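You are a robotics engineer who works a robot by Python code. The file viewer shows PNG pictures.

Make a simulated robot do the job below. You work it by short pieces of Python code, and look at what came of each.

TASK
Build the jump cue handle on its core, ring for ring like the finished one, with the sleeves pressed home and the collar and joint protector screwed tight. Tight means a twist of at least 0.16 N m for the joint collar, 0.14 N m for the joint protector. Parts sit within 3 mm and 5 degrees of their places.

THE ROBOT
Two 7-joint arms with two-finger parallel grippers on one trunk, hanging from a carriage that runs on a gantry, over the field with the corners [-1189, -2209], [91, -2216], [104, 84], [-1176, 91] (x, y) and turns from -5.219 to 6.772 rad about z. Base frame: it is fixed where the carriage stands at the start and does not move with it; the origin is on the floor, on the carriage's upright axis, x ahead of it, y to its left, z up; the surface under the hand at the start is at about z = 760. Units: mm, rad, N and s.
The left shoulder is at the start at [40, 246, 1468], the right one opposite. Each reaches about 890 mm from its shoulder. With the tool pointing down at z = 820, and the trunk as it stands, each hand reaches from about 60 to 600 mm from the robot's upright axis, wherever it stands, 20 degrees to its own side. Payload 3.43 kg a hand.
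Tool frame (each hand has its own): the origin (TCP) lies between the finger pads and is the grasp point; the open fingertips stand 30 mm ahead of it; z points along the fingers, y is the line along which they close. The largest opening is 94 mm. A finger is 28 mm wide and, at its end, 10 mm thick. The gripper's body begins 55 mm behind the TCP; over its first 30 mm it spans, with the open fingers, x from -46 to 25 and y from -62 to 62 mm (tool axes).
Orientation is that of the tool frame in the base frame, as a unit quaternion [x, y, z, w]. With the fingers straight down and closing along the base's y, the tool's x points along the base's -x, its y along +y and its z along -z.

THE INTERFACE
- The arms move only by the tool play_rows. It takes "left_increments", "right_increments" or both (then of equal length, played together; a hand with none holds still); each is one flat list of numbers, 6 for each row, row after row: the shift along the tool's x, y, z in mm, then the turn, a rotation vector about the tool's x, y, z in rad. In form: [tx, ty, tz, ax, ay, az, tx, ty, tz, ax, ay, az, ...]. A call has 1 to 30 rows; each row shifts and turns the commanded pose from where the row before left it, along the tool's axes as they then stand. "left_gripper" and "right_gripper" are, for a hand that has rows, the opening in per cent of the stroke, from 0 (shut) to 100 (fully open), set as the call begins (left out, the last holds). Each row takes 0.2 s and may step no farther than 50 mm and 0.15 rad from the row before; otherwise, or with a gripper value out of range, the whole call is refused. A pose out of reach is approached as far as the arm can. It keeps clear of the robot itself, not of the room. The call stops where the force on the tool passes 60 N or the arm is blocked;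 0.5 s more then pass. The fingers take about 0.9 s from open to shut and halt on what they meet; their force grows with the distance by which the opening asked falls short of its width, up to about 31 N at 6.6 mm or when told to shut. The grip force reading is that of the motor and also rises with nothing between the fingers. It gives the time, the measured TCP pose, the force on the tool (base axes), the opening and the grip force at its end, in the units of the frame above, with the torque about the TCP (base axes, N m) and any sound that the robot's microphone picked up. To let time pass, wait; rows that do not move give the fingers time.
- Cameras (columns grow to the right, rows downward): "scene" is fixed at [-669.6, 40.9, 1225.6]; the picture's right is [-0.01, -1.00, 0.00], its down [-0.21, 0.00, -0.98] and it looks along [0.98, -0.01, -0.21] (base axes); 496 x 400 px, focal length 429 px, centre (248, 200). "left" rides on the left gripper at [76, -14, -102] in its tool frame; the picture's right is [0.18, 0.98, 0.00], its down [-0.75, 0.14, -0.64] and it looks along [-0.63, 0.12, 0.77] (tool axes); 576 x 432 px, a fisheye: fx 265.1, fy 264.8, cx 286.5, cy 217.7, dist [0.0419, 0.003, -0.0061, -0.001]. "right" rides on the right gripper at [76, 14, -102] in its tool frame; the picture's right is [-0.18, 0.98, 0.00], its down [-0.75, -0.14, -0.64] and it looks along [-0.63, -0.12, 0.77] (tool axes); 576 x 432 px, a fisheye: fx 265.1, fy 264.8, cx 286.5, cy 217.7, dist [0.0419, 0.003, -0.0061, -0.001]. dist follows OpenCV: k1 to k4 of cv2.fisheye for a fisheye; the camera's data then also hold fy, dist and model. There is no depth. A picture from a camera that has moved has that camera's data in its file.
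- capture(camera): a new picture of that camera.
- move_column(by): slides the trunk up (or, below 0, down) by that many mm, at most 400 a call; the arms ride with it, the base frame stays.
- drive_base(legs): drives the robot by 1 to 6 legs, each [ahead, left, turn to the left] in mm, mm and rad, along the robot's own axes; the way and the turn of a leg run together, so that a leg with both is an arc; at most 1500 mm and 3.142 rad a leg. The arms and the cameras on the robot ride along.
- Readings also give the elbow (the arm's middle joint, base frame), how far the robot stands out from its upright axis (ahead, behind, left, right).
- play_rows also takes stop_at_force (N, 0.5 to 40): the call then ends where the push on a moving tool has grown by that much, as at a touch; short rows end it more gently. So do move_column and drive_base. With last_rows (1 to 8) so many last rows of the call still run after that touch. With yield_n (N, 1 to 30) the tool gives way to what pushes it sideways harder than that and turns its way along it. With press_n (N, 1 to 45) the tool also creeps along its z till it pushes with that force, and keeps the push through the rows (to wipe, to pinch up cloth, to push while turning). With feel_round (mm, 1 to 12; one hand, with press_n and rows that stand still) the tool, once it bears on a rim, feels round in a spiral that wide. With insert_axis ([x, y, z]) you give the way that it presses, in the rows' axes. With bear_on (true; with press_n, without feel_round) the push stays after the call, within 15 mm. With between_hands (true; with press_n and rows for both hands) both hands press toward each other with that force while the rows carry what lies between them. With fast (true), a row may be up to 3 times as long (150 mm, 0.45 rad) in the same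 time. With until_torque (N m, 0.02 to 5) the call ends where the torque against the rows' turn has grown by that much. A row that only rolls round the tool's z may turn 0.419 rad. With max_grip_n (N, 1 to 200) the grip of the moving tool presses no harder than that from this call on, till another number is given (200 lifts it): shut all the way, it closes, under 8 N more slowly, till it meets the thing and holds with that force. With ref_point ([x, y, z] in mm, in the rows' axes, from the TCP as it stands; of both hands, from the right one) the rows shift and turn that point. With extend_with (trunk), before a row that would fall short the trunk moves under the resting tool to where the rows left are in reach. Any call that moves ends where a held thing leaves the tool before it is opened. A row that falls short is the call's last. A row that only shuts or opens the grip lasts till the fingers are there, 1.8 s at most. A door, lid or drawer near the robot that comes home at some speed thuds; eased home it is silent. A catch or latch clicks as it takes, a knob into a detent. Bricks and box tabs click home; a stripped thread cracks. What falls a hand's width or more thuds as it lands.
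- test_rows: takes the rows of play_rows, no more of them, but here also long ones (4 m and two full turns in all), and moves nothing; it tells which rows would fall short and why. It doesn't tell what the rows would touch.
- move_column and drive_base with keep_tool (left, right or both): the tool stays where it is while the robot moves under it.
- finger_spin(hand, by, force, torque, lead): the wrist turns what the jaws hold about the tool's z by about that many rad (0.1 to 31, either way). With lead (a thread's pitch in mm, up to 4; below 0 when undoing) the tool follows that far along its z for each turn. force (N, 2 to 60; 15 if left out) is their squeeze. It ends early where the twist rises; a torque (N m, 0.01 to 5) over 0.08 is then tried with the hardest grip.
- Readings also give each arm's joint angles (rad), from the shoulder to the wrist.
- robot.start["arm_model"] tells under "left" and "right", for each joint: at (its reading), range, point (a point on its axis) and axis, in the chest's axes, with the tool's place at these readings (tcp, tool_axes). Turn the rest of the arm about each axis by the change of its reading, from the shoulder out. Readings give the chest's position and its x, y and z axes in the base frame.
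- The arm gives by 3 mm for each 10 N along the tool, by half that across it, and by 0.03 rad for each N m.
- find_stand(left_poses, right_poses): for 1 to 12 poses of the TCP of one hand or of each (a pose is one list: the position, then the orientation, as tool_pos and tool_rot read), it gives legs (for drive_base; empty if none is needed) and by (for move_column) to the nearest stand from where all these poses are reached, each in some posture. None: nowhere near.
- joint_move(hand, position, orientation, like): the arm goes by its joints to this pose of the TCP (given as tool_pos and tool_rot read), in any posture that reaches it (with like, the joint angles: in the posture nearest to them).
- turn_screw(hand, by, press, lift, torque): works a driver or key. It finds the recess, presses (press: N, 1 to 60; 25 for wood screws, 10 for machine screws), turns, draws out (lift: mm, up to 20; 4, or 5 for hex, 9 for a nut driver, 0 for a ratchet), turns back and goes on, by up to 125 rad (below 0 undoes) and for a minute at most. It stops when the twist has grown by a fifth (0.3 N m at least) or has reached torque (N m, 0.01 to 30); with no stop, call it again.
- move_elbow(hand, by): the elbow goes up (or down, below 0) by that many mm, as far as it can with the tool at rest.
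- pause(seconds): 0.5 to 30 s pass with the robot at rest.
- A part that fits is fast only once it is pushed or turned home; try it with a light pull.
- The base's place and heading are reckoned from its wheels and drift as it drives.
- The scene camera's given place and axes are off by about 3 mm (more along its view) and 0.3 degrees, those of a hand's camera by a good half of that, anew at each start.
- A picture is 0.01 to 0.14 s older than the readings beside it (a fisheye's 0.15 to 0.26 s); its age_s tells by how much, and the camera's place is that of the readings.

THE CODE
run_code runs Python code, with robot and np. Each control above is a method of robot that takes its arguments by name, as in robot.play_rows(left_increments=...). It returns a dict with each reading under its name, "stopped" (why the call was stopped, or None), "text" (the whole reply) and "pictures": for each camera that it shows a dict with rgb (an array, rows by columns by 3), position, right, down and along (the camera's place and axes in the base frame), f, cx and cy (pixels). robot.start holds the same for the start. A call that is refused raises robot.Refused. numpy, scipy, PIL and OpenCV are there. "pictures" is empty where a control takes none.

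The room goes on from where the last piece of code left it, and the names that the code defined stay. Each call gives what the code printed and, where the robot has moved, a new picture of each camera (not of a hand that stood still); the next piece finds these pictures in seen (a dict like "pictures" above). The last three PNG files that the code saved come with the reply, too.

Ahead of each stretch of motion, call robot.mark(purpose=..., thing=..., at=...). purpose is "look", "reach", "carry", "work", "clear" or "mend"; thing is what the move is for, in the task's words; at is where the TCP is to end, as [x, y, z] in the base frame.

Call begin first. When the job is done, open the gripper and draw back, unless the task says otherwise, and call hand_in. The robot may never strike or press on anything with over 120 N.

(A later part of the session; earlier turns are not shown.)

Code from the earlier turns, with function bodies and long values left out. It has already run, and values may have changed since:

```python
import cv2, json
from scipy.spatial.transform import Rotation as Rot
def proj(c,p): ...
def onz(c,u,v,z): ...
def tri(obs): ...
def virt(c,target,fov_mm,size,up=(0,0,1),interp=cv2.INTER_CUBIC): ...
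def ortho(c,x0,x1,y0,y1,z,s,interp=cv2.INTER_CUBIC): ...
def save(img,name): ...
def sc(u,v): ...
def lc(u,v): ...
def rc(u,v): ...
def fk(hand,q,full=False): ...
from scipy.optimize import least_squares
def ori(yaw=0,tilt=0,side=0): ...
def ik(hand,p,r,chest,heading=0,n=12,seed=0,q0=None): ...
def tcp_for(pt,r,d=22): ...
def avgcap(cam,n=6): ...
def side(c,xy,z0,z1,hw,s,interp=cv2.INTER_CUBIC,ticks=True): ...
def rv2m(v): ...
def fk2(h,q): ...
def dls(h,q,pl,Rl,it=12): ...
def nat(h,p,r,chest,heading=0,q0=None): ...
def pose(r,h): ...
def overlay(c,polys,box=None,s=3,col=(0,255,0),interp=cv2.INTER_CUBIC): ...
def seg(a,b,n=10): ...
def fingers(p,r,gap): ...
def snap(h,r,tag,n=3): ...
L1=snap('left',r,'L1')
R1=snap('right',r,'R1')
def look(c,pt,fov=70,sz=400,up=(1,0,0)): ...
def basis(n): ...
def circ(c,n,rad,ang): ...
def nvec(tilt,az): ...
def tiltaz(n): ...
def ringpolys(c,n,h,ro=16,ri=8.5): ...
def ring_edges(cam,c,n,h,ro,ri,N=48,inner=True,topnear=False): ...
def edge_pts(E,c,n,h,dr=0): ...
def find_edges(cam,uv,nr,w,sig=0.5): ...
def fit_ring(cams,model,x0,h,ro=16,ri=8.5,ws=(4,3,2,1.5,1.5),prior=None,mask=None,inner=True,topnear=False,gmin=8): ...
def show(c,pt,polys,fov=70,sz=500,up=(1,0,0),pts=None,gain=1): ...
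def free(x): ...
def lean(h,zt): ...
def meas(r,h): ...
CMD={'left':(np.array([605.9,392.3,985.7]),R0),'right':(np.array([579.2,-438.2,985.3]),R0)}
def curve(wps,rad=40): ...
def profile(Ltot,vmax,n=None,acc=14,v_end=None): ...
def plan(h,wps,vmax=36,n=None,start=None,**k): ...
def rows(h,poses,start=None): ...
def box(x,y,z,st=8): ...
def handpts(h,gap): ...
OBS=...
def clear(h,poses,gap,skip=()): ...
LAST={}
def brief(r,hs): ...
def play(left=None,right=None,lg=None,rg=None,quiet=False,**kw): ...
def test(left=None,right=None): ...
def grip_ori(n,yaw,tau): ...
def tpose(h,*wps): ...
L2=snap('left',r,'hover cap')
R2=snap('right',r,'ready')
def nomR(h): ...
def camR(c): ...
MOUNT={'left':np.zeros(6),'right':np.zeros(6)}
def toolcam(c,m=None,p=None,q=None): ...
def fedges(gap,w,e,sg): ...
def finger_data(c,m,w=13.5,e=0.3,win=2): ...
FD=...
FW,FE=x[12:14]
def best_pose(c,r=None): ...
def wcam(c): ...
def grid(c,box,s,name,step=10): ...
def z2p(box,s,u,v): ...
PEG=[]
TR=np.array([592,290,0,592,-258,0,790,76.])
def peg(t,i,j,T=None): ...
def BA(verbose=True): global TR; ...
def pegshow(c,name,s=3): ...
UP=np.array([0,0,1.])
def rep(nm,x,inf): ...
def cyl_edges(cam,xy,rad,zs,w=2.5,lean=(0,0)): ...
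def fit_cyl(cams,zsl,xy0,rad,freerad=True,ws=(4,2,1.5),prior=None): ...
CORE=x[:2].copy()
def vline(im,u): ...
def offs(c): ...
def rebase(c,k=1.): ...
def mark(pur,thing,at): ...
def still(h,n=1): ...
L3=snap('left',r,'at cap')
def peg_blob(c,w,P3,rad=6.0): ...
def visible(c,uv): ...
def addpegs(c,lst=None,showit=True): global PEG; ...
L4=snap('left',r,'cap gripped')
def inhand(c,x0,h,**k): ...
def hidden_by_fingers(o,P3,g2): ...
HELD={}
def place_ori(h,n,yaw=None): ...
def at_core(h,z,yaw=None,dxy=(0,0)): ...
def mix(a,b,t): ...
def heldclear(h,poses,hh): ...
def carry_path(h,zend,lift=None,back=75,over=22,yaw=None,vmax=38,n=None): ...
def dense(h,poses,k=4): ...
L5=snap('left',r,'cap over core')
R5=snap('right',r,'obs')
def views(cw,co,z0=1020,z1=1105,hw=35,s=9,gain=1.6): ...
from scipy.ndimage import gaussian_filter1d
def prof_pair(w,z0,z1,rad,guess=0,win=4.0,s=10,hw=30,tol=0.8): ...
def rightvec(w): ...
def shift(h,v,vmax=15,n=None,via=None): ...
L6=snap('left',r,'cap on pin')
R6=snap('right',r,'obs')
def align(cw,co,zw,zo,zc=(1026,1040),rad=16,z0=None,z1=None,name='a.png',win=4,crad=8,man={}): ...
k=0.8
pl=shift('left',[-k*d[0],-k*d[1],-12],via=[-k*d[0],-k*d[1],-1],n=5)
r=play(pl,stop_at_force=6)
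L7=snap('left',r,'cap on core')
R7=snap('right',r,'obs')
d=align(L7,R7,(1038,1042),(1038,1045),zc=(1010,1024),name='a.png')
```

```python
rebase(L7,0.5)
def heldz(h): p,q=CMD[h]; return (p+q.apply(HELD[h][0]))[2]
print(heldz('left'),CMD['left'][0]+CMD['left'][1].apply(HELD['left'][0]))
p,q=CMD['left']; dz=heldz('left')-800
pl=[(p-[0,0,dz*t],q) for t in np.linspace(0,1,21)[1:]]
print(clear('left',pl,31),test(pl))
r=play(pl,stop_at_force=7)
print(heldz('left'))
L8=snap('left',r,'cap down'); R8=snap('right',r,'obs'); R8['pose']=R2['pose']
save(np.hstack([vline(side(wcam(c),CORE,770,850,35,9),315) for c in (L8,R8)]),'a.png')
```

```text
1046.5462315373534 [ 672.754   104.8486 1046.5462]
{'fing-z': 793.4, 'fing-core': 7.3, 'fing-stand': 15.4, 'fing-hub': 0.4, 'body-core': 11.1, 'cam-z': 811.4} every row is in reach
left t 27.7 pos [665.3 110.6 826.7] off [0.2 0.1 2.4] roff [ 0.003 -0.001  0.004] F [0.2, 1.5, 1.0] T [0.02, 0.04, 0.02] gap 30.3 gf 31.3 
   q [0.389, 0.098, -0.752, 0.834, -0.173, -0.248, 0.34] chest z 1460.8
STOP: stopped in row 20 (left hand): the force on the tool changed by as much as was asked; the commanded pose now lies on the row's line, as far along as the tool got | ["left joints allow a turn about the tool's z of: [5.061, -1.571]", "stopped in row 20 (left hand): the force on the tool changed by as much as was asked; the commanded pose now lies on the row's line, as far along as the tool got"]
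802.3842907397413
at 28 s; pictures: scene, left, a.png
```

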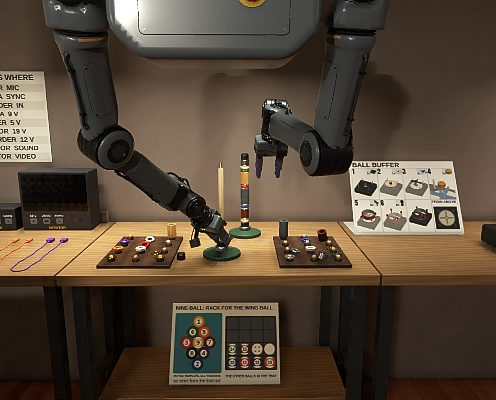

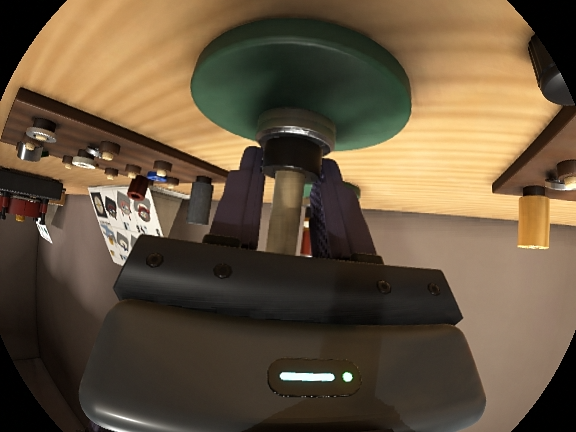

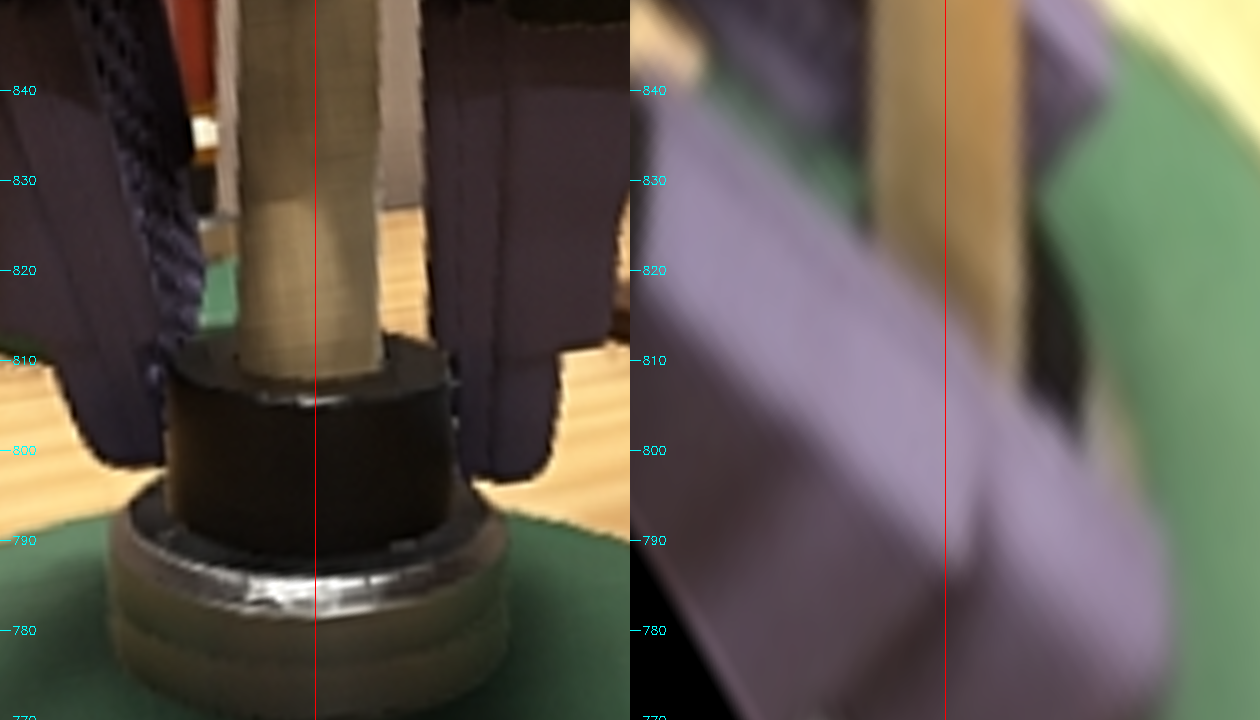

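```python
W1,WR2,WR1=wcam(L1),wcam(R2),wcam(R1); W5,W6,W7=wcam(L5),wcam(L6),wcam(L7)
x,e=fit_cyl([W1,WR1,WR2],[np.arange(885,1000,5.),np.arange(885,940,5.),np.arange(885,940,5.)],[907,24],16,ws=(5,3,2,1.5)); print(x,e); MODEL=x[:2].copy()
def front(c,xy,rad,z0,z1,s,span=50,wpx=120,gain=1.3):
    """unrolled front of an upright cylinder: true heights"""
    a0=np.arctan2(*(c['position'][:2]-xy)[::-1]); an=a0+np.radians(np.linspace(-span,span,wpx)); zs=np.arange(z1,z0,-1/s); A,Z=np.meshgrid(an,zs)
    m=proj(c,np.stack([xy[0]+rad*np.cos(A),xy[1]+rad*np.sin(A),Z],-1)).astype(np.float32); im=cv2.remap(c['rgb'],m[...,0],m[...,1],cv2.INTER_CUBIC)
    im=(255*(im/255.)**(1/gain)).astype(np.uint8)
    st=10 if s<8 else 5
    for z in range(int(np.ceil(z0)),int(z1)):
        v=int(round((z1-z)*s))
        if z%st==0: cv2.line(im,(0,v),(12,v),(0,255,255),1); cv2.putText(im,str(z),(14,v+4),0,0.4,(0,255,255),1)
        elif s>=8: cv2.line(im,(0,v),(5,v),(0,255,255),1)
    return im
save(np.hstack([front(w,MODEL,16,780,1080,5) for w in (W1,WR1,WR2,W5,W6,W7)]),'a.png')
W8=wcam(L8)
save(np.hstack([front(W8,CORE,16,775,835,12,wpx=200,gain=2),front(W8,CORE,22,775,835,12,wpx=200),front(W1,CORE,22,775,835,12,wpx=200),front(W1,MODEL,22,775,835,12,wpx=200),front(W1,MODEL,16,775,835,12,wpx=200),front(W7,MODEL,16,775,835,12,wpx=200)]),'b.png')
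```

```text
[911.0096  27.197   15.7141] 0.16089823875582399
at 28 s; pictures: a.png, b.png
```

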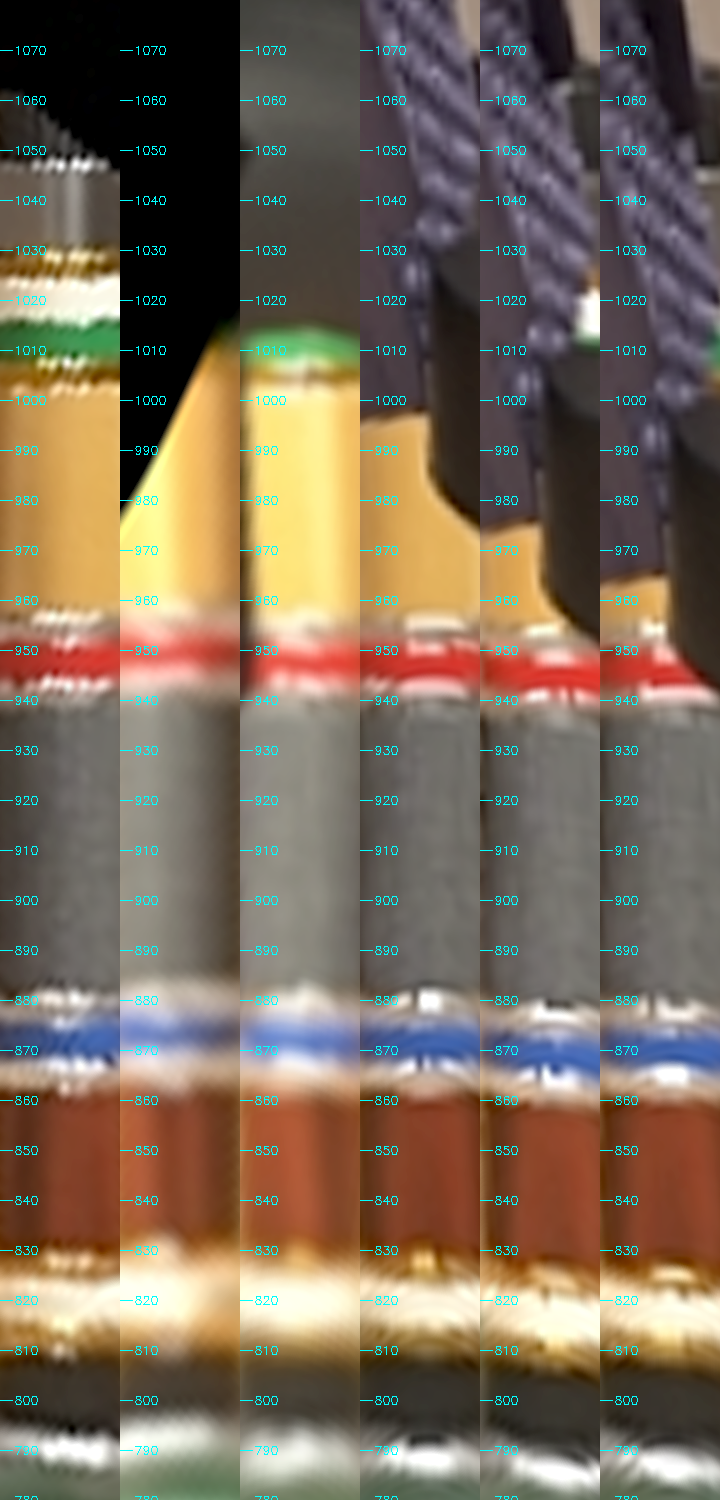

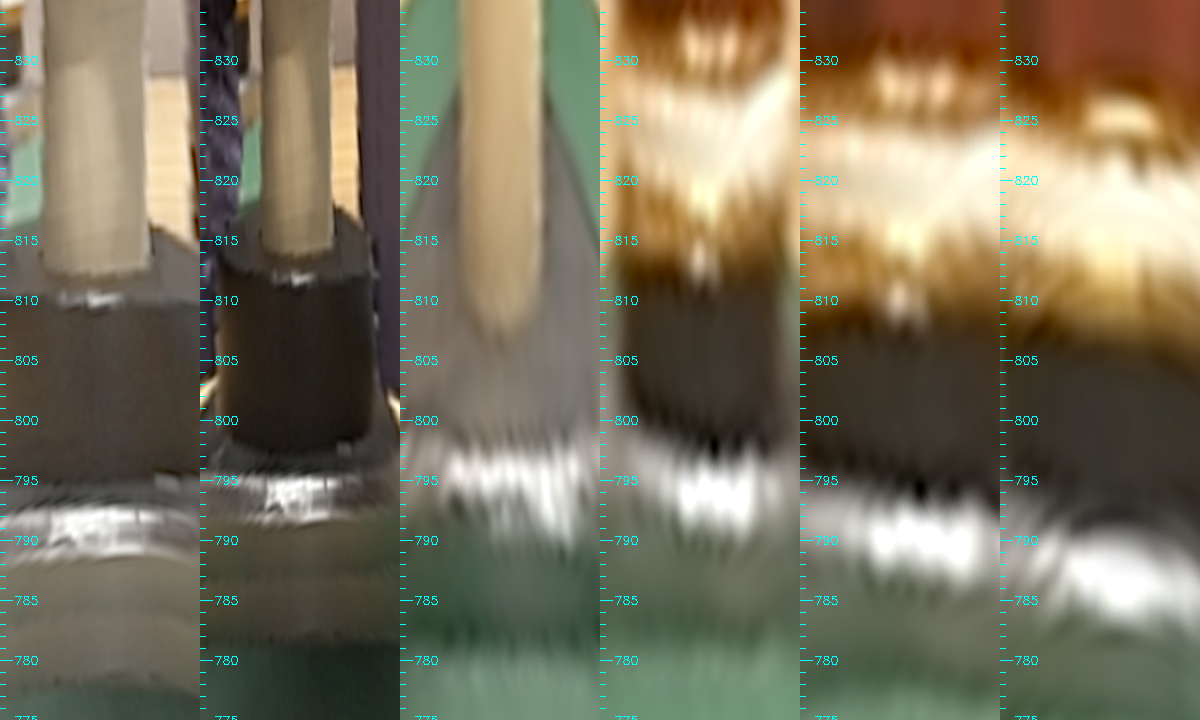

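```python
def down_axis(h): return [float(v) for v in CMD[h][1].inv().apply([0,0,-1.])]
mark('work','black butt cap',CMD['left'][0])
r=play(still('left',5),press_n=22,insert_axis=down_axis('left'))
print(r['text'])
L9=snap('left',r,'cap pressed')
save(np.hstack([front(wcam(c),CORE,16,775,835,12,wpx=200,gain=2) for c in (L8,L9)]+[side(wcam(L9),CORE,775,835,35,12)]),'b.png')
```

```text
left t 28.9 pos [665.4 110.6 826.2] off [ 0.1  0.  -0.5] roff [-0.004 -0.008 -0.001] F [-7.2, 6.3, 20.8] T [0.02, -0.04, 0.06] gap 30.5 gf 31.1 
   q [0.386, 0.096, -0.752, 0.827, -0.164, -0.234, 0.337] chest z 1459.0
STOP: None | ["left joints allow a turn about the tool's z of: [5.061, -1.571]"]
time: 28.9
left_tool_pos: [665.4, 110.6, 826.2]
left_tool_rot: [0.275, 0.877, -0.116, 0.377]
left_force: [-7.2, 6.3, 20.8]
left_mean force: [-6.75, 5.05, 19.18]
left_torque: [0.02, -0.04, 0.06]
left_finger_gap: 30.5
left_grasp_force: 31.1
left_joint angles: [0.386, 0.096, -0.752, 0.827, -0.164, -0.234, 0.337]
left_elbow: [288.8, 334.5, 1152.2]
right_tool_pos: [665.4, -42.6, 1050.0]
right_tool_rot: [-0.084, 0.973, 0.017, 0.213]
right_force: [-0.3, 0.2, 0.4]
right_mean force: [0.17, -0.08, -0.01]
right_torque: [0.05, -0.01, -0.01]
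right_finger_gap: 50.4
right_grasp_force: 0.0
right_joint angles: [0.237, -0.049, -0.305, 1.651, 0.339, -1.459, -0.202]
right_elbow: [248.9, -141.0, 1141.8]
left joints allow a turn about the tool's z of: [5.061, -1.571]
trunk travel left (down, up): [-773.0, 8.0]
robot x, y, heading: [99.8, 83.4, 0.002]
stands out: [606.0, 94.0, 340.0, 306.0]
chest position: [100.6, 80.9, 1459.0]
chest axes: [[1.0, 0.0001, 0.0002], [-0.0001, 1.0, 0.0009], [-0.0002, -0.0009, 1.0]]
at 29 s; pictures: scene, b.png
```

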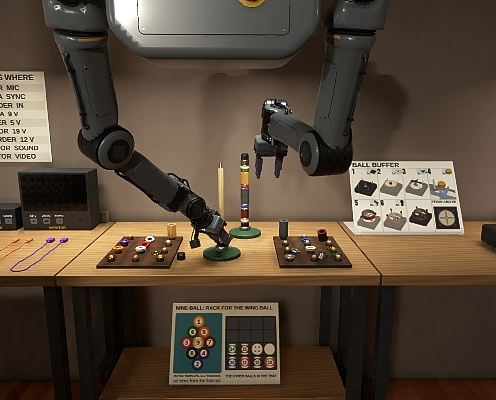

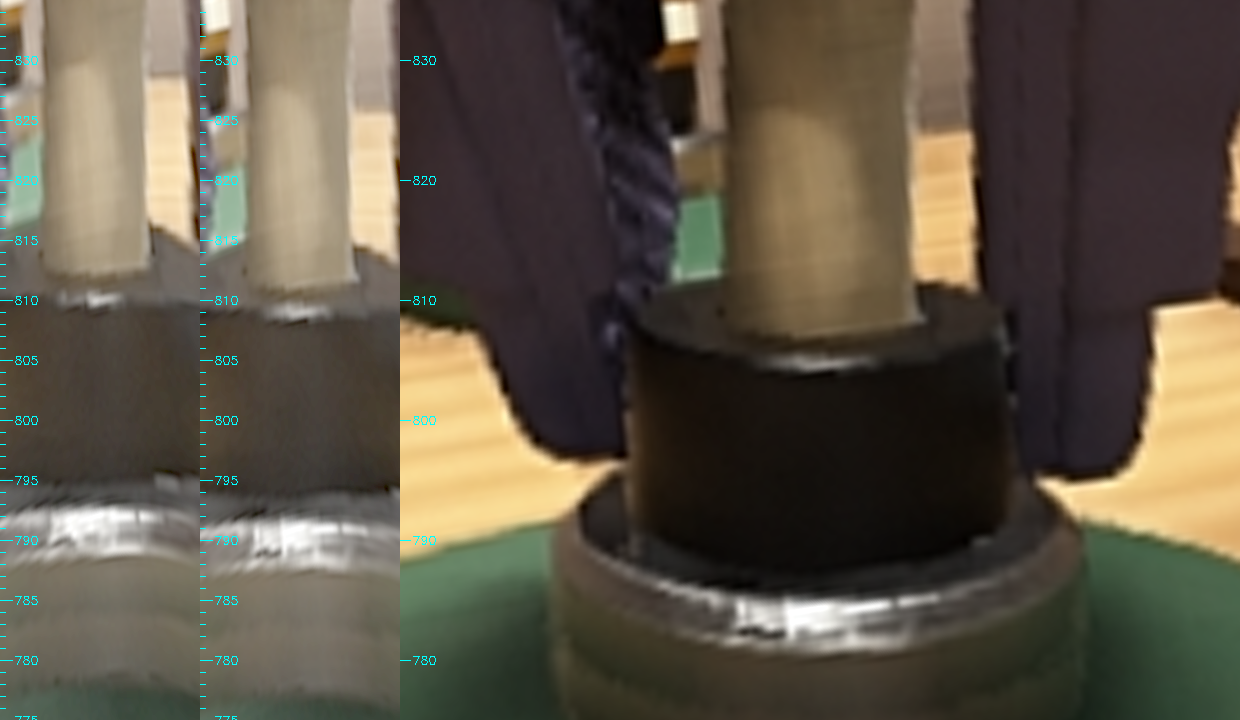

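```python
r=robot.pause(seconds=0.5); brief(r,['left']); print(r['left_mean force'])
W1,W2,W3=wcam(L1),wcam(L2),wcam(L3)
PARTS={}
def flatfit(nm,cams,c0,h,zfix=None,ws=(3,2,1.5)):
    x,inf=fit_ring(cams,lambda x:(x[:3],UP),c0,h,ri=8.3,ws=ws,prior=lambda x:[(x[2]-c0[2])/(zfix or 1.)]); rep(nm,x,inf); PARTS[nm]=(x.copy(),UP,h)
    return np.hstack([show(w,x,ringpolys(x,UP,h,16,8.3),fov=50,sz=330,up=(1,0,.3),gain=1.4) for w in cams]+[np.zeros((330,330,3),np.uint8)]*(3-len(cams)))
save(np.vstack([flatfit('brassA',[W1,W2,W3],[*peg(0,0,0)[:2],783.5],5),flatfit('whiteL',[W1,W2,W3],[668,365,785.5],9),flatfit('brassB',[W1],[*peg(0,0,2)[:2],783.5],5,.2),flatfit('brassC',[W1,W2],[654,318,773],5)]),'a.png')
```

```text
left t 29.4 pos [665.4 110.6 826.2] off [ 0.1  0.  -0.5] roff [-0.004 -0.008 -0.001] F [-7.8, 5.7, 20.5] T [0.01, -0.06, 0.09] gap 30.5 gf 31.1 
   q [0.387, 0.094, -0.752, 0.827, -0.164, -0.232, 0.335] chest z 1459.1
[-7.26, 5.5, 20.94]
brassA [593.01 288.58 782.92] sd [0.07 0.17 0.14] rms 0.66 199
whiteL [667.83 364.74 784.15] sd [0.1  0.09 0.12] rms 0.46 195
brassB [593.84 439.8  783.34] sd [0.12 0.13 0.29] rms 0.45 72
brassC [652.09 320.02 773.2 ] sd [0.22 0.23 0.32] rms 0.61 62
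at 29 s; pictures: scene, a.png
```

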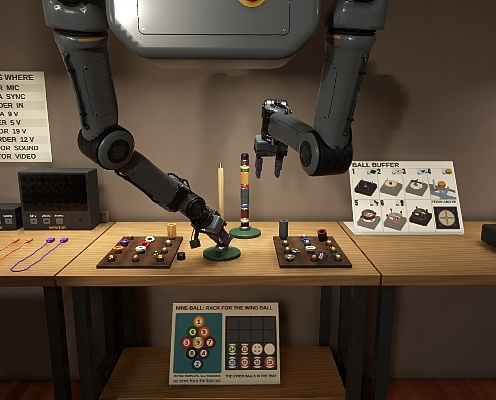

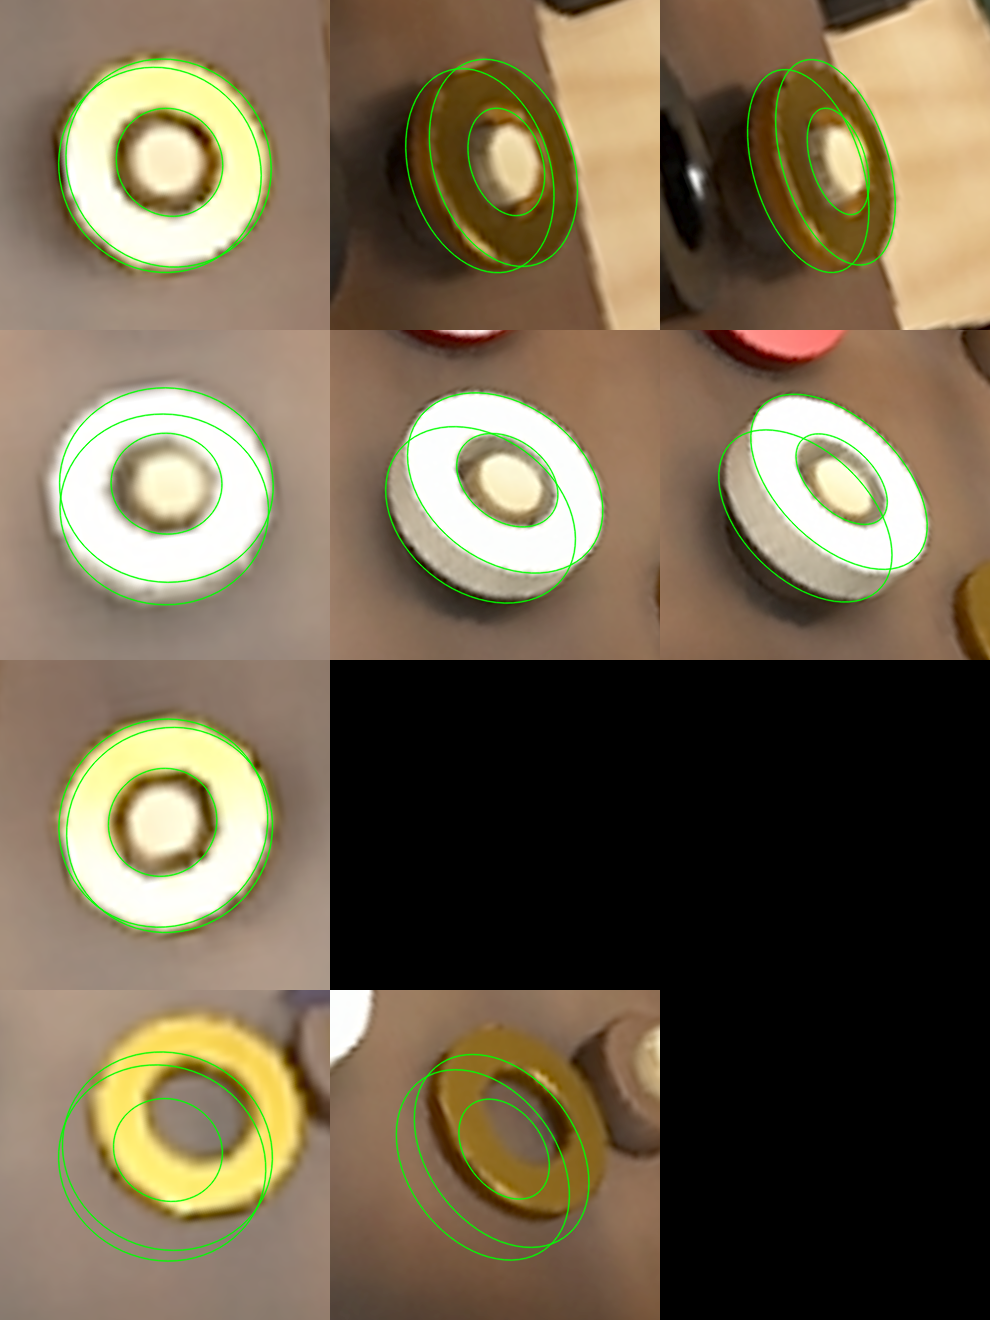

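```python
OBS['model']=(*MODEL,17,760,1072); OBS['prot']=(637,233,15,760,786)
def fwd(yaw): return np.array([np.cos(np.radians(yaw)),np.sin(np.radians(yaw)),0])
def holdpt(tau,depth,w=13.5):
    """part centre in the tool frame: 'depth' above the lowest finger corner"""
    t=np.radians(tau); return np.array([w,0,30])+depth*np.array([-np.sin(t),0,-np.cos(t)])
def grasp_pose(nm,yaw,tau,depth):
    c,n,h=PARTS[nm]; q=grip_ori(n,yaw,tau); return c-q.apply(holdpt(tau,depth)),q
PARTS['whiteL']=(np.array([668,365,784.6]),UP,8)
gp,g=grasp_pose('brassA',-35,45,6.5)
p,q=CMD['left']; f=fwd(-35)
pa=[(p+[0,0,3.5],q),(p+[0,0,5],q),(p+[0,0,7],q)]
pl=pa+plan('left',[(p-f*55+[0,0,35],q,30),(gp+[0,0,48],g,30),(gp+[0,0,24],g)],start=pa[-1],vmax=34)
print(len(pl),clear('left',dense('left',pl),48),test(pl))
mark('clear','black butt cap',pa[-1][0]); 
mark('reach','brass ring',gp)
r=play(pl,lg=48)
La=snap('left',r,'over brassA'); print(best_pose(La)[0]-CMD['left'][0])
save(addpegs(La),'a.png')
```

```text
13 {'fing-z': 796.5, 'fing-core': 15.8, 'fing-stand': 18.5, 'fing-prot': 41.1, 'fing-hub': 4.0, 'body-core': 10.9, 'cam-z': 814.7} every row is in reach
left t 32.3 pos [584.6 294.  821.9] off [ 1.1 -1.3 -9.3] roff [-0.01   0.005 -0.005] F [0.3, -0.6, -0.5] T [0.01, 0.0, 0.01] gap 48.5 gf 0.2 
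   q [0.108, 0.508, -0.6, 1.215, -0.335, -0.154, 0.417] chest z 1460.0
STOP: None | ["left joints allow a turn about the tool's z of: [4.712, -3.491]"]
[ 0.6354 -1.431  -9.2004]
at 32 s; pictures: scene, left, a.png
```

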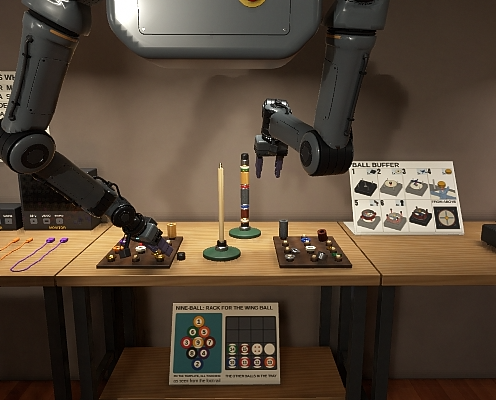

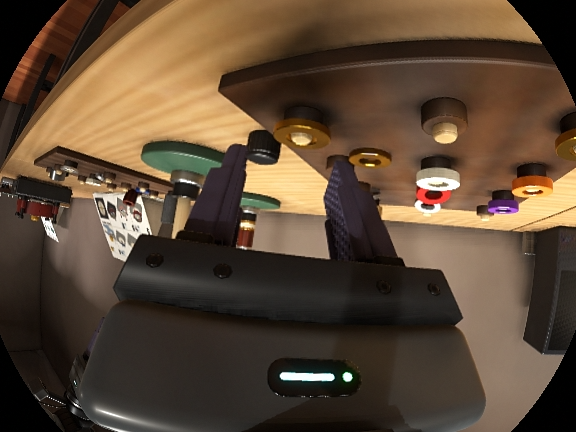

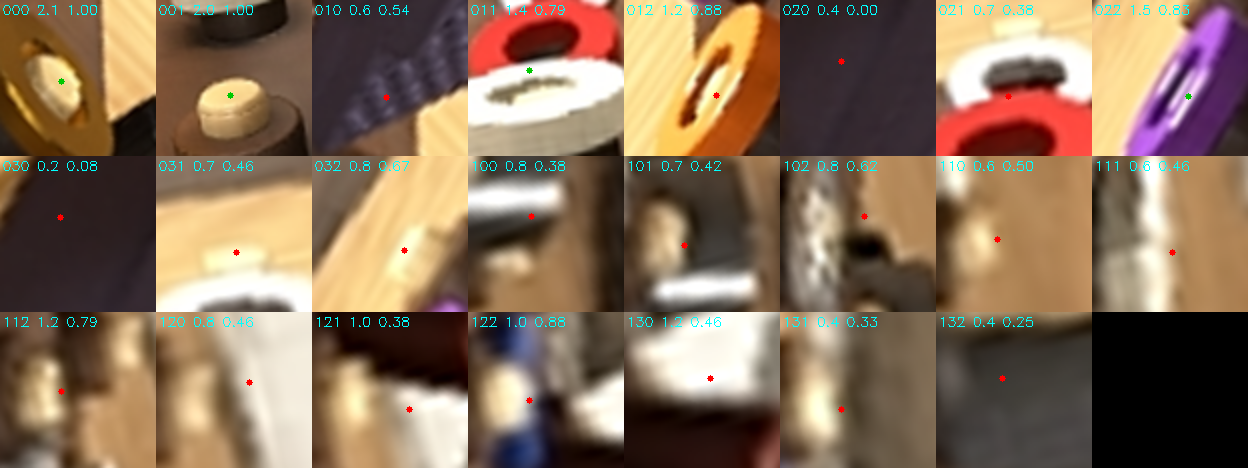

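```python
PEG[:]=[o for o in PEG if o[0] is not La]
rebase(La)
def partshow(c,nm,name='a.png',fov=80,gain=1.5):
    cc,n,h=PARTS[nm]; w=wcam(c); p,q=c.get('pose') or best_pose(c)
    im=show(w,cc,ringpolys(cc,n,h,16,8.3),fov=fov,sz=640,up=n,gain=gain); print(nm,'in tool',np.round(q.inv().apply(cc-p),1),np.round(q.inv().apply(n),3))
    if name: save(im,name)
    return im
i1=partshow(La,'brassA',None)
pl=plan('left',[(gp,g)],vmax=10); print(len(pl),clear('left',pl,48))
r=play(pl)
Lb=snap('left',r,'at brassA'); i2=partshow(Lb,'brassA',None); save(np.hstack([i1,i2]),'a.png'); print(holdpt(45,6.5))
```

```text
brassA in tool [20.3  1.3 34.9] [-0.707 -0.01  -0.707]
2 {'fing-z': 776.1, 'fing-prot': 35.0, 'body-z': 828.4, 'cam-z': 796.6}
left t 33.8 pos [583.2 295.4 806.5] off [-0.3  0.1 -0.7] roff [ 0.008 -0.001 -0.004] F [0.0, 0.3, 0.1] T [0.0, 0.01, 0.01] gap 48.5 gf 0.1 
   q [0.12, 0.487, -0.614, 1.155, -0.311, -0.124, 0.384] chest z 1459.9
STOP: None | ["left joints allow a turn about the tool's z of: [4.712, -3.491]"]
brassA in tool [ 8.1  0.1 25.9] [-0.705  0.007 -0.71 ]
[ 8.9038  0.     25.4038]
at 34 s; pictures: scene, left, a.png
```

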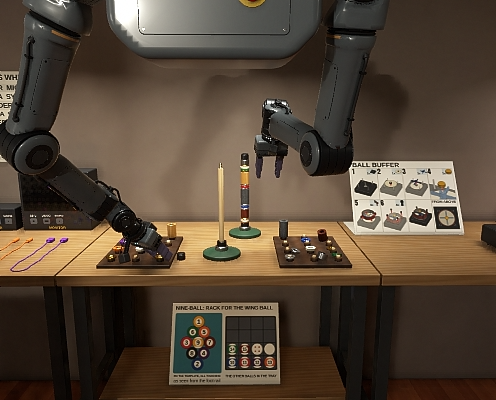

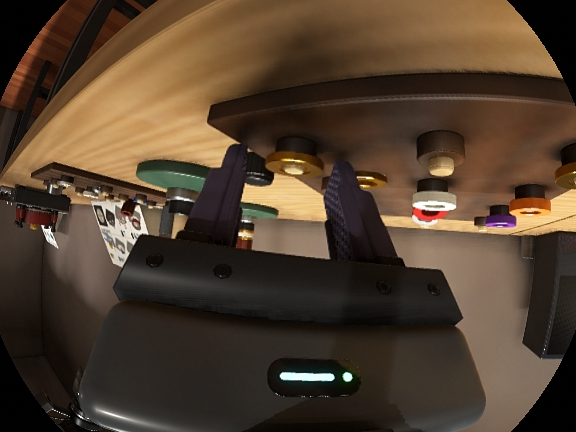

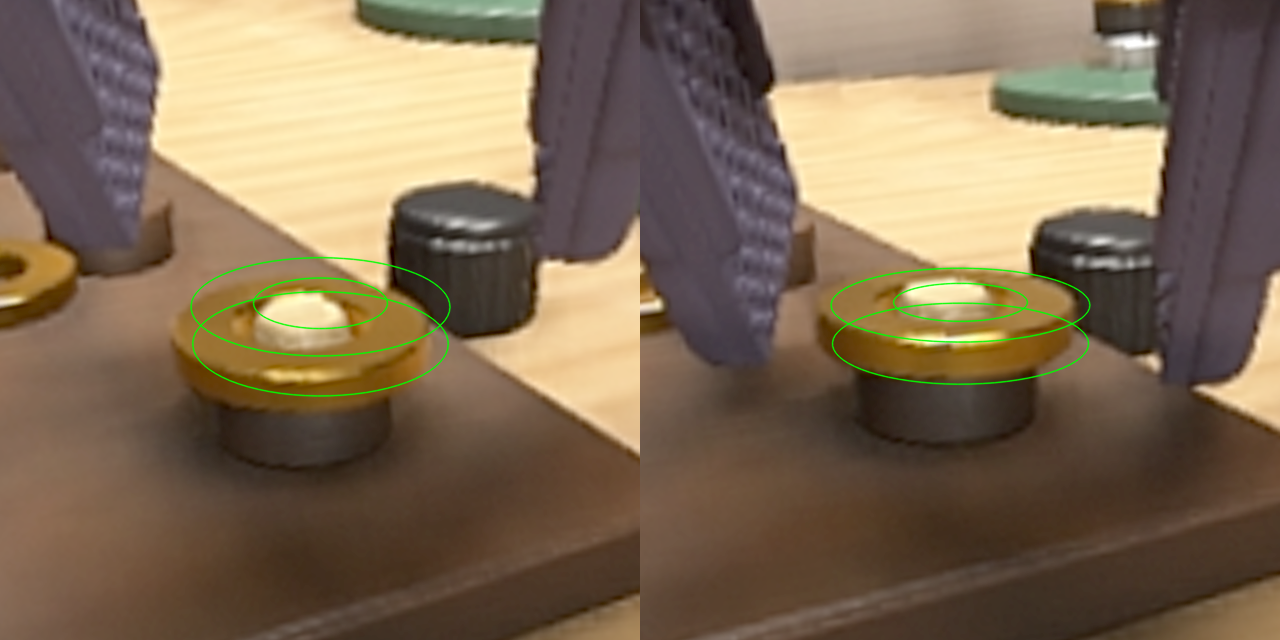

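```python
save(np.vstack([addpegs(La,[(0,0,0),(0,0,1)]),addpegs(Lb,[(0,0,0),(0,0,1)])]),'b.png')
BA()
W1,W2,W3,Wa,Wb=[wcam(c) for c in (L1,L2,L3,La,Lb)]
x,inf=fit_ring([W1,W2,W3,Wa,Wb],lambda x:(x[:3],UP),[593.5,289.5,783],5,ri=8.3,ws=(3,2,1.5)); rep('brassA',x,inf); PARTS['brassA']=(x.copy(),UP,5)
save(np.hstack([partshow(c,'brassA',None,fov=60)[120:520,100:540] for c in (L2,La,Lb)]),'a.png')
```

```text
{'left': array([-0.3138, -1.0762, -1.3522, -0.0017,  0.0049,  0.0021]), 'right': array([-1.0742,  0.1462,  5.002 , -0.0032, -0.0014, -0.0028])} [ 592.378   290.4773   -0.0071  590.1592 -258.7613   -0.0025  786.8812   74.7781]
L1 8 rms 0.31 [-0.212 -0.075 -0.081 -0.     0.    -0.   ]
hover cap 7 rms 0.29 [ 0.218  0.078 -0.809 -0.    -0.     0.   ]
at cap 4 rms 0.45 [ 0.15   1.284 -0.507  0.    -0.    -0.   ]
R1 8 rms 0.20 [ 0.11   0.011 -0.006 -0.    -0.    -0.   ]
ready 11 rms 0.20 [-0.401  0.267  0.513  0.     0.     0.   ]
over brassA 2 rms 0.17 [-0.014 -0.645  2.265  0.    -0.    -0.   ]
at brassA 2 rms 0.12 [ 0.119 -0.573 -0.154 -0.    -0.    -0.   ]
brassA [593.1  289.91 783.13] sd [0.06 0.07 0.05] rms 0.59 317
brassA in tool [-4.4  0.4 81.3] [-0.415  0.075 -0.907]
brassA in tool [22.5  2.9 35.6] [-0.707 -0.01  -0.707]
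brassA in tool [ 8.7  1.7 24.8] [-0.705  0.006 -0.709]
at 34 s; pictures: b.png, a.png
```

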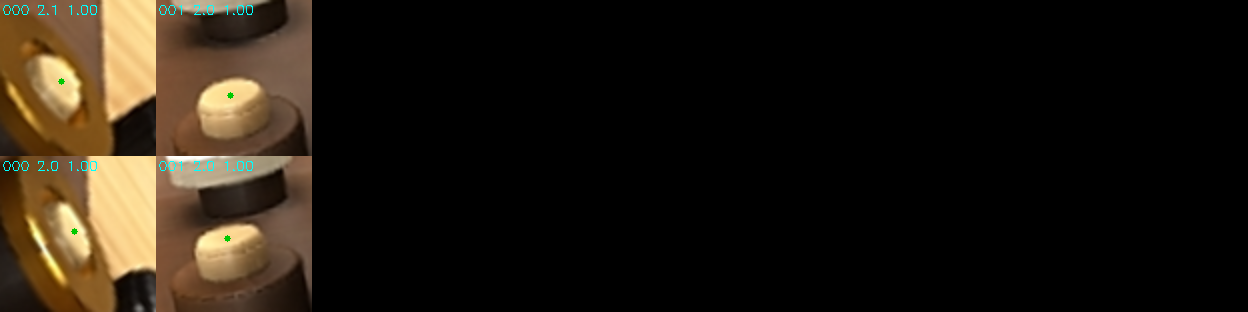

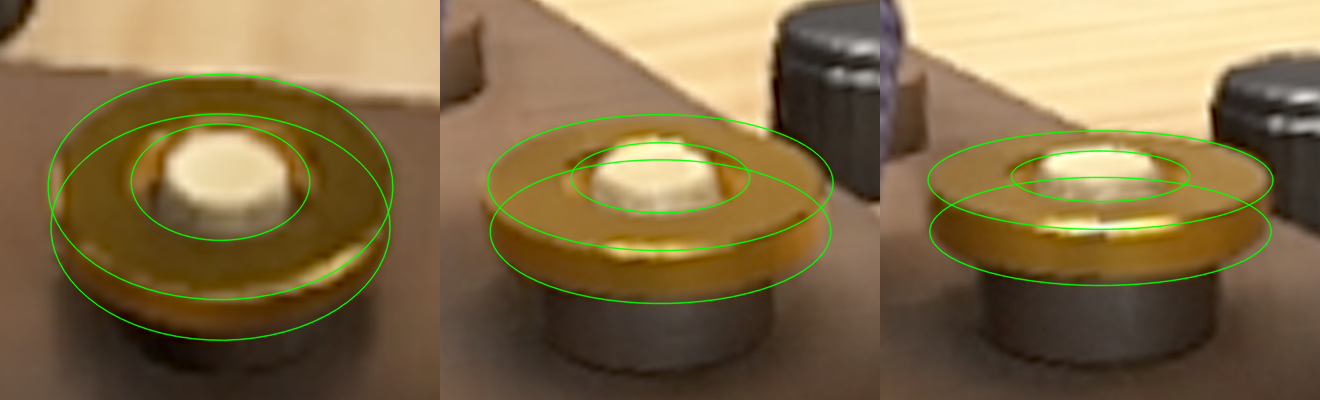

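```python
print(Lb['age_s'],La['age_s'],L6['age_s'])
def imshift(a,b,box):
    x0,y0,x1,y1=box; g=lambda c:cv2.cvtColor(c['rgb'][y0:y1,x0:x1],cv2.COLOR_RGB2GRAY).astype(np.float32)
    M=np.eye(2,3,dtype=np.float32); cv2.findTransformECC(g(a),g(b),M,cv2.MOTION_TRANSLATION); return M[:,2]
c0=seen['left']; c1=avgcap('left',1)
r=robot.pause(seconds=0.5); brief(r,['left']); Lc=snap('left',r,'at brassA 2')
for nm,c in (('seen',c0),('cap now',c1),('after pause',Lc)): print(nm,imshift(Lb,c,(380,90,520,190)),c['position'],c['age_s'])
```

```text
0.219 0.225 0.223
left t 34.3 pos [583.2 295.6 806.5] off [-0.3  0.3 -0.7] roff [ 0.008 -0.001 -0.004] F [-0.2, -0.3, 0.0] T [0.01, 0.0, 0.01] gap 48.5 gf 0.1 
   q [0.12, 0.487, -0.614, 1.155, -0.311, -0.124, 0.386] chest z 1459.9
seen [0.0191 0.006 ] [471.2 356.7 826.2] 0.219
cap now [0.0161 0.0123] [471.2 356.7 826.2] 0.219
after pause [-2.0555 -0.0226] [471.3 356.9 826.3] 0.227
at 34 s; pictures: scene
```

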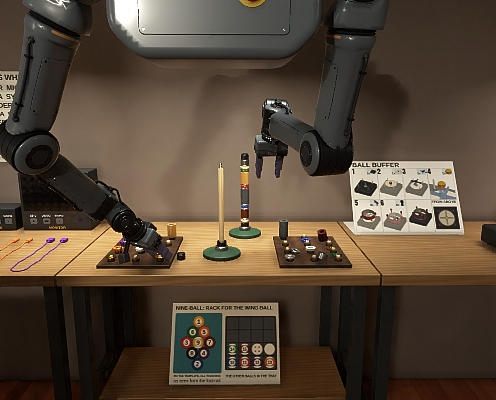

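```python
print('R2 vs R5',imshift(R2,R5,(60,10,260,130)),'R5 vs R7',imshift(R5,R7,(60,10,260,130)),'L3 vs L4',imshift(L3,L4,(400,110,560,280)))
for c in (R2,R5,R6,R7,R8): print(c['tp'],best_pose(c)[0])
for c in (L1,L2,R1): c['loose']=2.5
for c in (L3,La,Lb,R2): c.pop('pose',None)
PEG[:]=[o for o in PEG if not any(o[0] is c for c in (L3,La,Lb,R2))]
R5.pop('pose',None)
save(np.vstack([addpegs(L4),addpegs(Lc,[(0,0,0),(0,0,1)]),addpegs(R5)]),'b.png')
import inspect
def BA(verbose=True):
    global TR
    cams=[]
    for o in PEG:
        if not any(o[0] is c for c in cams): cams.append(o[0])
    B=[best_pose(c) for c in cams]; obs=[[o for o in PEG if o[0] is c] for c in cams]
    def cp(k,x): d=x[20+6*k:26+6*k]; return B[k][0]+d[:3],Rot.from_rotvec(d[3:])*B[k][1]
    def f(x,parts=False):
        o=[]; pe=[]
        for k,c in enumerate(cams):
            m=x[:6] if c['h']=='left' else x[6:12]; tc=toolcam(c,m,*cp(k,x))
            e=proj(tc,np.array([peg(t,i,j,x[12:20]) for _,t,i,j,u,v in obs[k]]))-np.array([o_[4:6] for o_ in obs[k]]); pe.append(e); o.append(e.ravel()/0.35)
            d=x[20+6*k:26+6*k]; o.append(np.r_[d[:3]/0.5,d[3:]/0.001]/c.get('loose',1))
        for c,sg,q,nr,wt in FD:
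            m=x[:6] if c['h']=='left' else x[6:12]
            o.append(wt*((proj(toolcam(c,m),fedges(c['gap'],FW,FE,sg)[0])-q)*nr).sum(1)/1.2)
        o.append(np.r_[x[:3]/2.5,x[3:6]/.004,x[6:9]/2.5,x[9:12]/.004])
        return pe if parts else np.concatenate(o)
    x=np.r_[MOUNT['left'],MOUNT['right'],TR,np.zeros(6*len(cams))]
    o=least_squares(f,x,loss='soft_l1',f_scale=2,x_scale='jac'); x=o.x
    MOUNT['left'],MOUNT['right'],TR=x[:6].copy(),x[6:12].copy(),x[12:20].copy()
    for k,c in enumerate(cams): c['pose']=cp(k,x)
    if verbose:
        print(MOUNT,TR)
        for k,(c,e) in enumerate(zip(cams,f(x,True))): print(c.get('tag'),len(e),'rms %.2f'%np.sqrt((e**2).mean()),np.round(x[20+6*k:26+6*k],3))
BA()
W1,W2,W4,Wc=[wcam(c) for c in (L1,L2,L4,Lc)]
x,inf=fit_ring([W1,W2,Wc],lambda x:(x[:3],UP),[593,290,783],5,ri=8.3,ws=(3,2,1.5)); rep('brassA',x,inf); PARTS['brassA']=(x.copy(),UP,5)
save(np.hstack([partshow(c,'brassA',None,fov=80) for c in (L2,Lc)]),'a.png')
```

```text
R2 vs R5 [0.3251 0.2017] R5 vs R7 [-0.0993  0.021 ] L3 vs L4 [ 0.9173 -0.5487]
[ 665.9  -45.4 1050.4] [ 666.1543  -44.9385 1049.8624]
[ 665.9  -45.1 1050.2] [ 666.2029  -44.5834 1049.6641]
[ 665.8  -45.1 1050.2] [ 666.1009  -44.5833 1049.6604]
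[ 665.8  -45.1 1050.2] [ 666.1012  -44.5834 1049.6609]
[ 665.9  -44.4 1049.3] [ 665.6072  -44.2542 1049.6744]
{'left': array([ 0.1598, -1.2143, -1.0485, -0.0024,  0.0009,  0.0015]), 'right': array([-1.082 ,  0.331 ,  5.0519, -0.0015, -0.0014, -0.003 ])} [ 592.4397  290.2016   -0.0074  590.7153 -258.3413   -0.0022  786.9281   74.7841]
L1 8 rms 0.31 [-0.696 -0.349 -0.345 -0.001  0.001 -0.001]
hover cap 7 rms 0.21 [ 0.315 -0.322 -1.261  0.    -0.002  0.   ]
R1 8 rms 0.18 [ 0.543  0.693  0.45  -0.    -0.001 -0.   ]
cap gripped 5 rms 0.41 [ 0.136  0.085 -0.228  0.    -0.    -0.   ]
at brassA 2 2 rms 0.09 [ 0.162 -0.133 -0.098 -0.    -0.     0.   ]
obs 11 rms 0.21 [-0.341  0.047  0.552 -0.     0.     0.   ]
brassA [593.27 289.72 783.5 ] sd [0.09 0.1  0.08] rms 0.68 195
brassA in tool [-4.6  0.3 80.4] [-0.414  0.077 -0.907]
brassA in tool [ 8.1  1.  25. ] [-0.705  0.006 -0.71 ]
at 34 s; pictures: b.png, a.png
```

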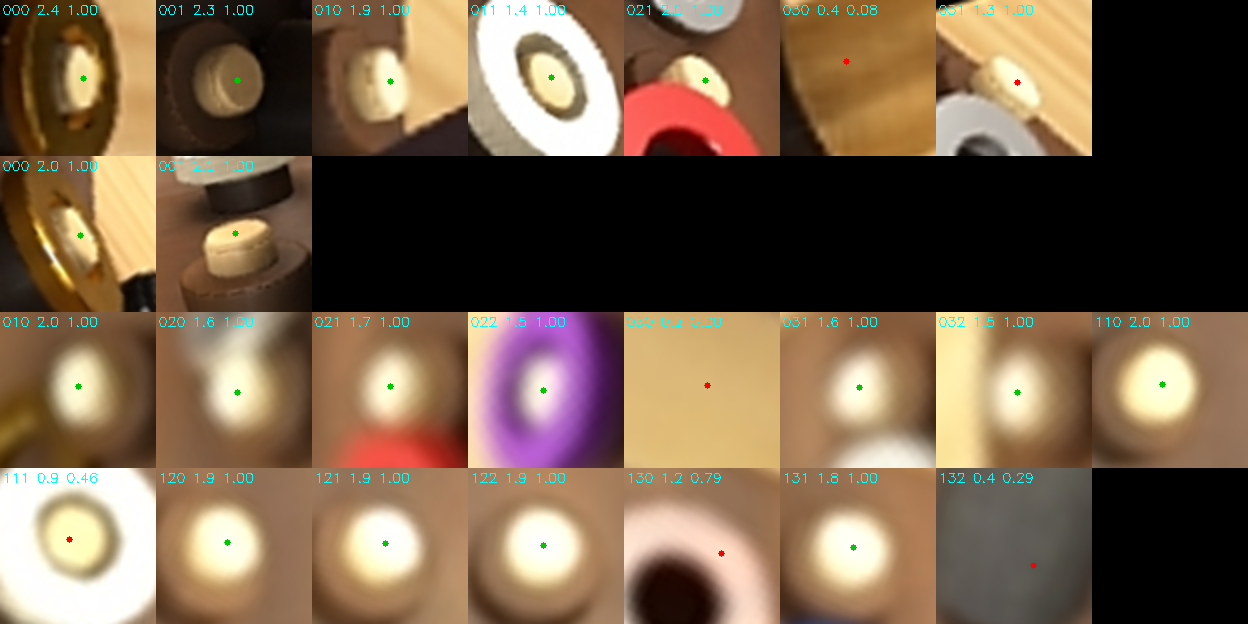

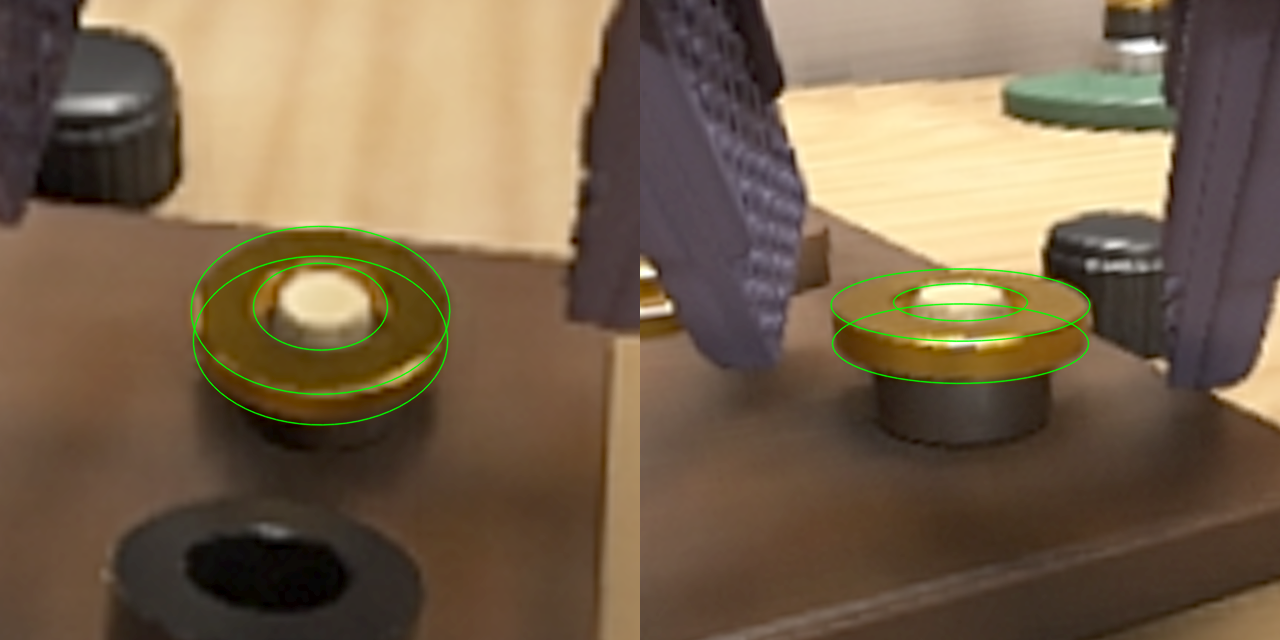

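```python
def settle():
    r=robot.pause(seconds=0.5); LAST['r']=r; return r
WR5=wcam(R5); W1=wcam(L1)
x,e=fit_cyl([W1,WR5,wcam(L7),wcam(L9)],[np.arange(815,935,4.),np.arange(815,1040,4.),np.arange(880,1020,4.),np.arange(815,840,2.)],CORE,8,ws=(2,1.5)); print('core',x,e)
CORE=x[:2].copy()
def grip(h,nm,hold0=None,**k):
    r=play(**{h:still(h),h[0]+'g':0},**k); c=snap(h,r,nm+' gripped'); return c
def inhand2(c,c0,n0,h,sig=1.0,sn=0.03,ws=(3,2,1.5),**k):
    tc=toolcam(c); c0=np.array(c0,float); n0=np.array(n0,float); a0=np.arctan2(-n0[0],-n0[2])
    def mask(cam,P3,uv): return ~hidden_by_fingers(cam['position'],P3,15.6)
    def m(x):
        n=np.array([-np.sin(x[3]),x[4],-np.cos(x[3])]); return x[:3],n/np.linalg.norm(n)
    x,inf=fit_ring([tc],m,[c0[0],0,c0[2],a0,0],h,ri=8.3,mask=mask,ws=ws,prior=lambda x:[(x[0]-c0[0])/sig,x[1]/0.5,(x[2]-c0[2])/sig,(x[3]-a0)/sn,x[4]/0.02],**k)
    cc,n=m(x); print('in hand',np.round(cc,1),'tau %.1f side %.1f'%(np.degrees(x[3]),np.degrees(x[4])),'prior',np.round(c0,1),'%.1f'%np.degrees(a0),'rms %.2f'%inf['rms'])
    im=np.hstack([show(tc,cc,ringpolys(cc,n,h,16,8.3),fov=max(56,h+30),gain=1.6,up=n,sz=450),show(tc,cc,[],fov=max(56,h+30),gain=1.6,up=n,sz=450)])
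    return cc,n,im
def intool(c,nm):
    cc,n,h=PARTS[nm]; p,q=c.get('pose') or best_pose(c); return q.inv().apply(cc-p),q.inv().apply(n),h
mark('reach','brass ring',CMD['left'][0])
Ld=grip('left','brassA')
c0,n0,hh=intool(Lc,'brassA'); cc,n,im=inhand2(Ld,c0,n0,hh); save(im,'a.png')
```

```text
core [674.298  104.3075   7.9349] 0.30238825201088887
left t 35.3 pos [583.3 295.6 806.5] off [-0.2  0.3 -0.7] roff [ 0.008 -0.001 -0.004] F [0.1, 0.3, -0.7] T [-0.03, 0.02, -0.01] gap 29.3 gf 30.9 
   q [0.12, 0.487, -0.614, 1.155, -0.311, -0.124, 0.386] chest z 1459.9
STOP: None | ["left joints allow a turn about the tool's z of: [4.712, -3.491]"]
in hand [ 5.6  0.3 29.6] tau 44.8 side 0.7 prior [ 8.1  1.  25. ] 44.8 rms 0.52
at 35 s; pictures: scene, left, a.png
```

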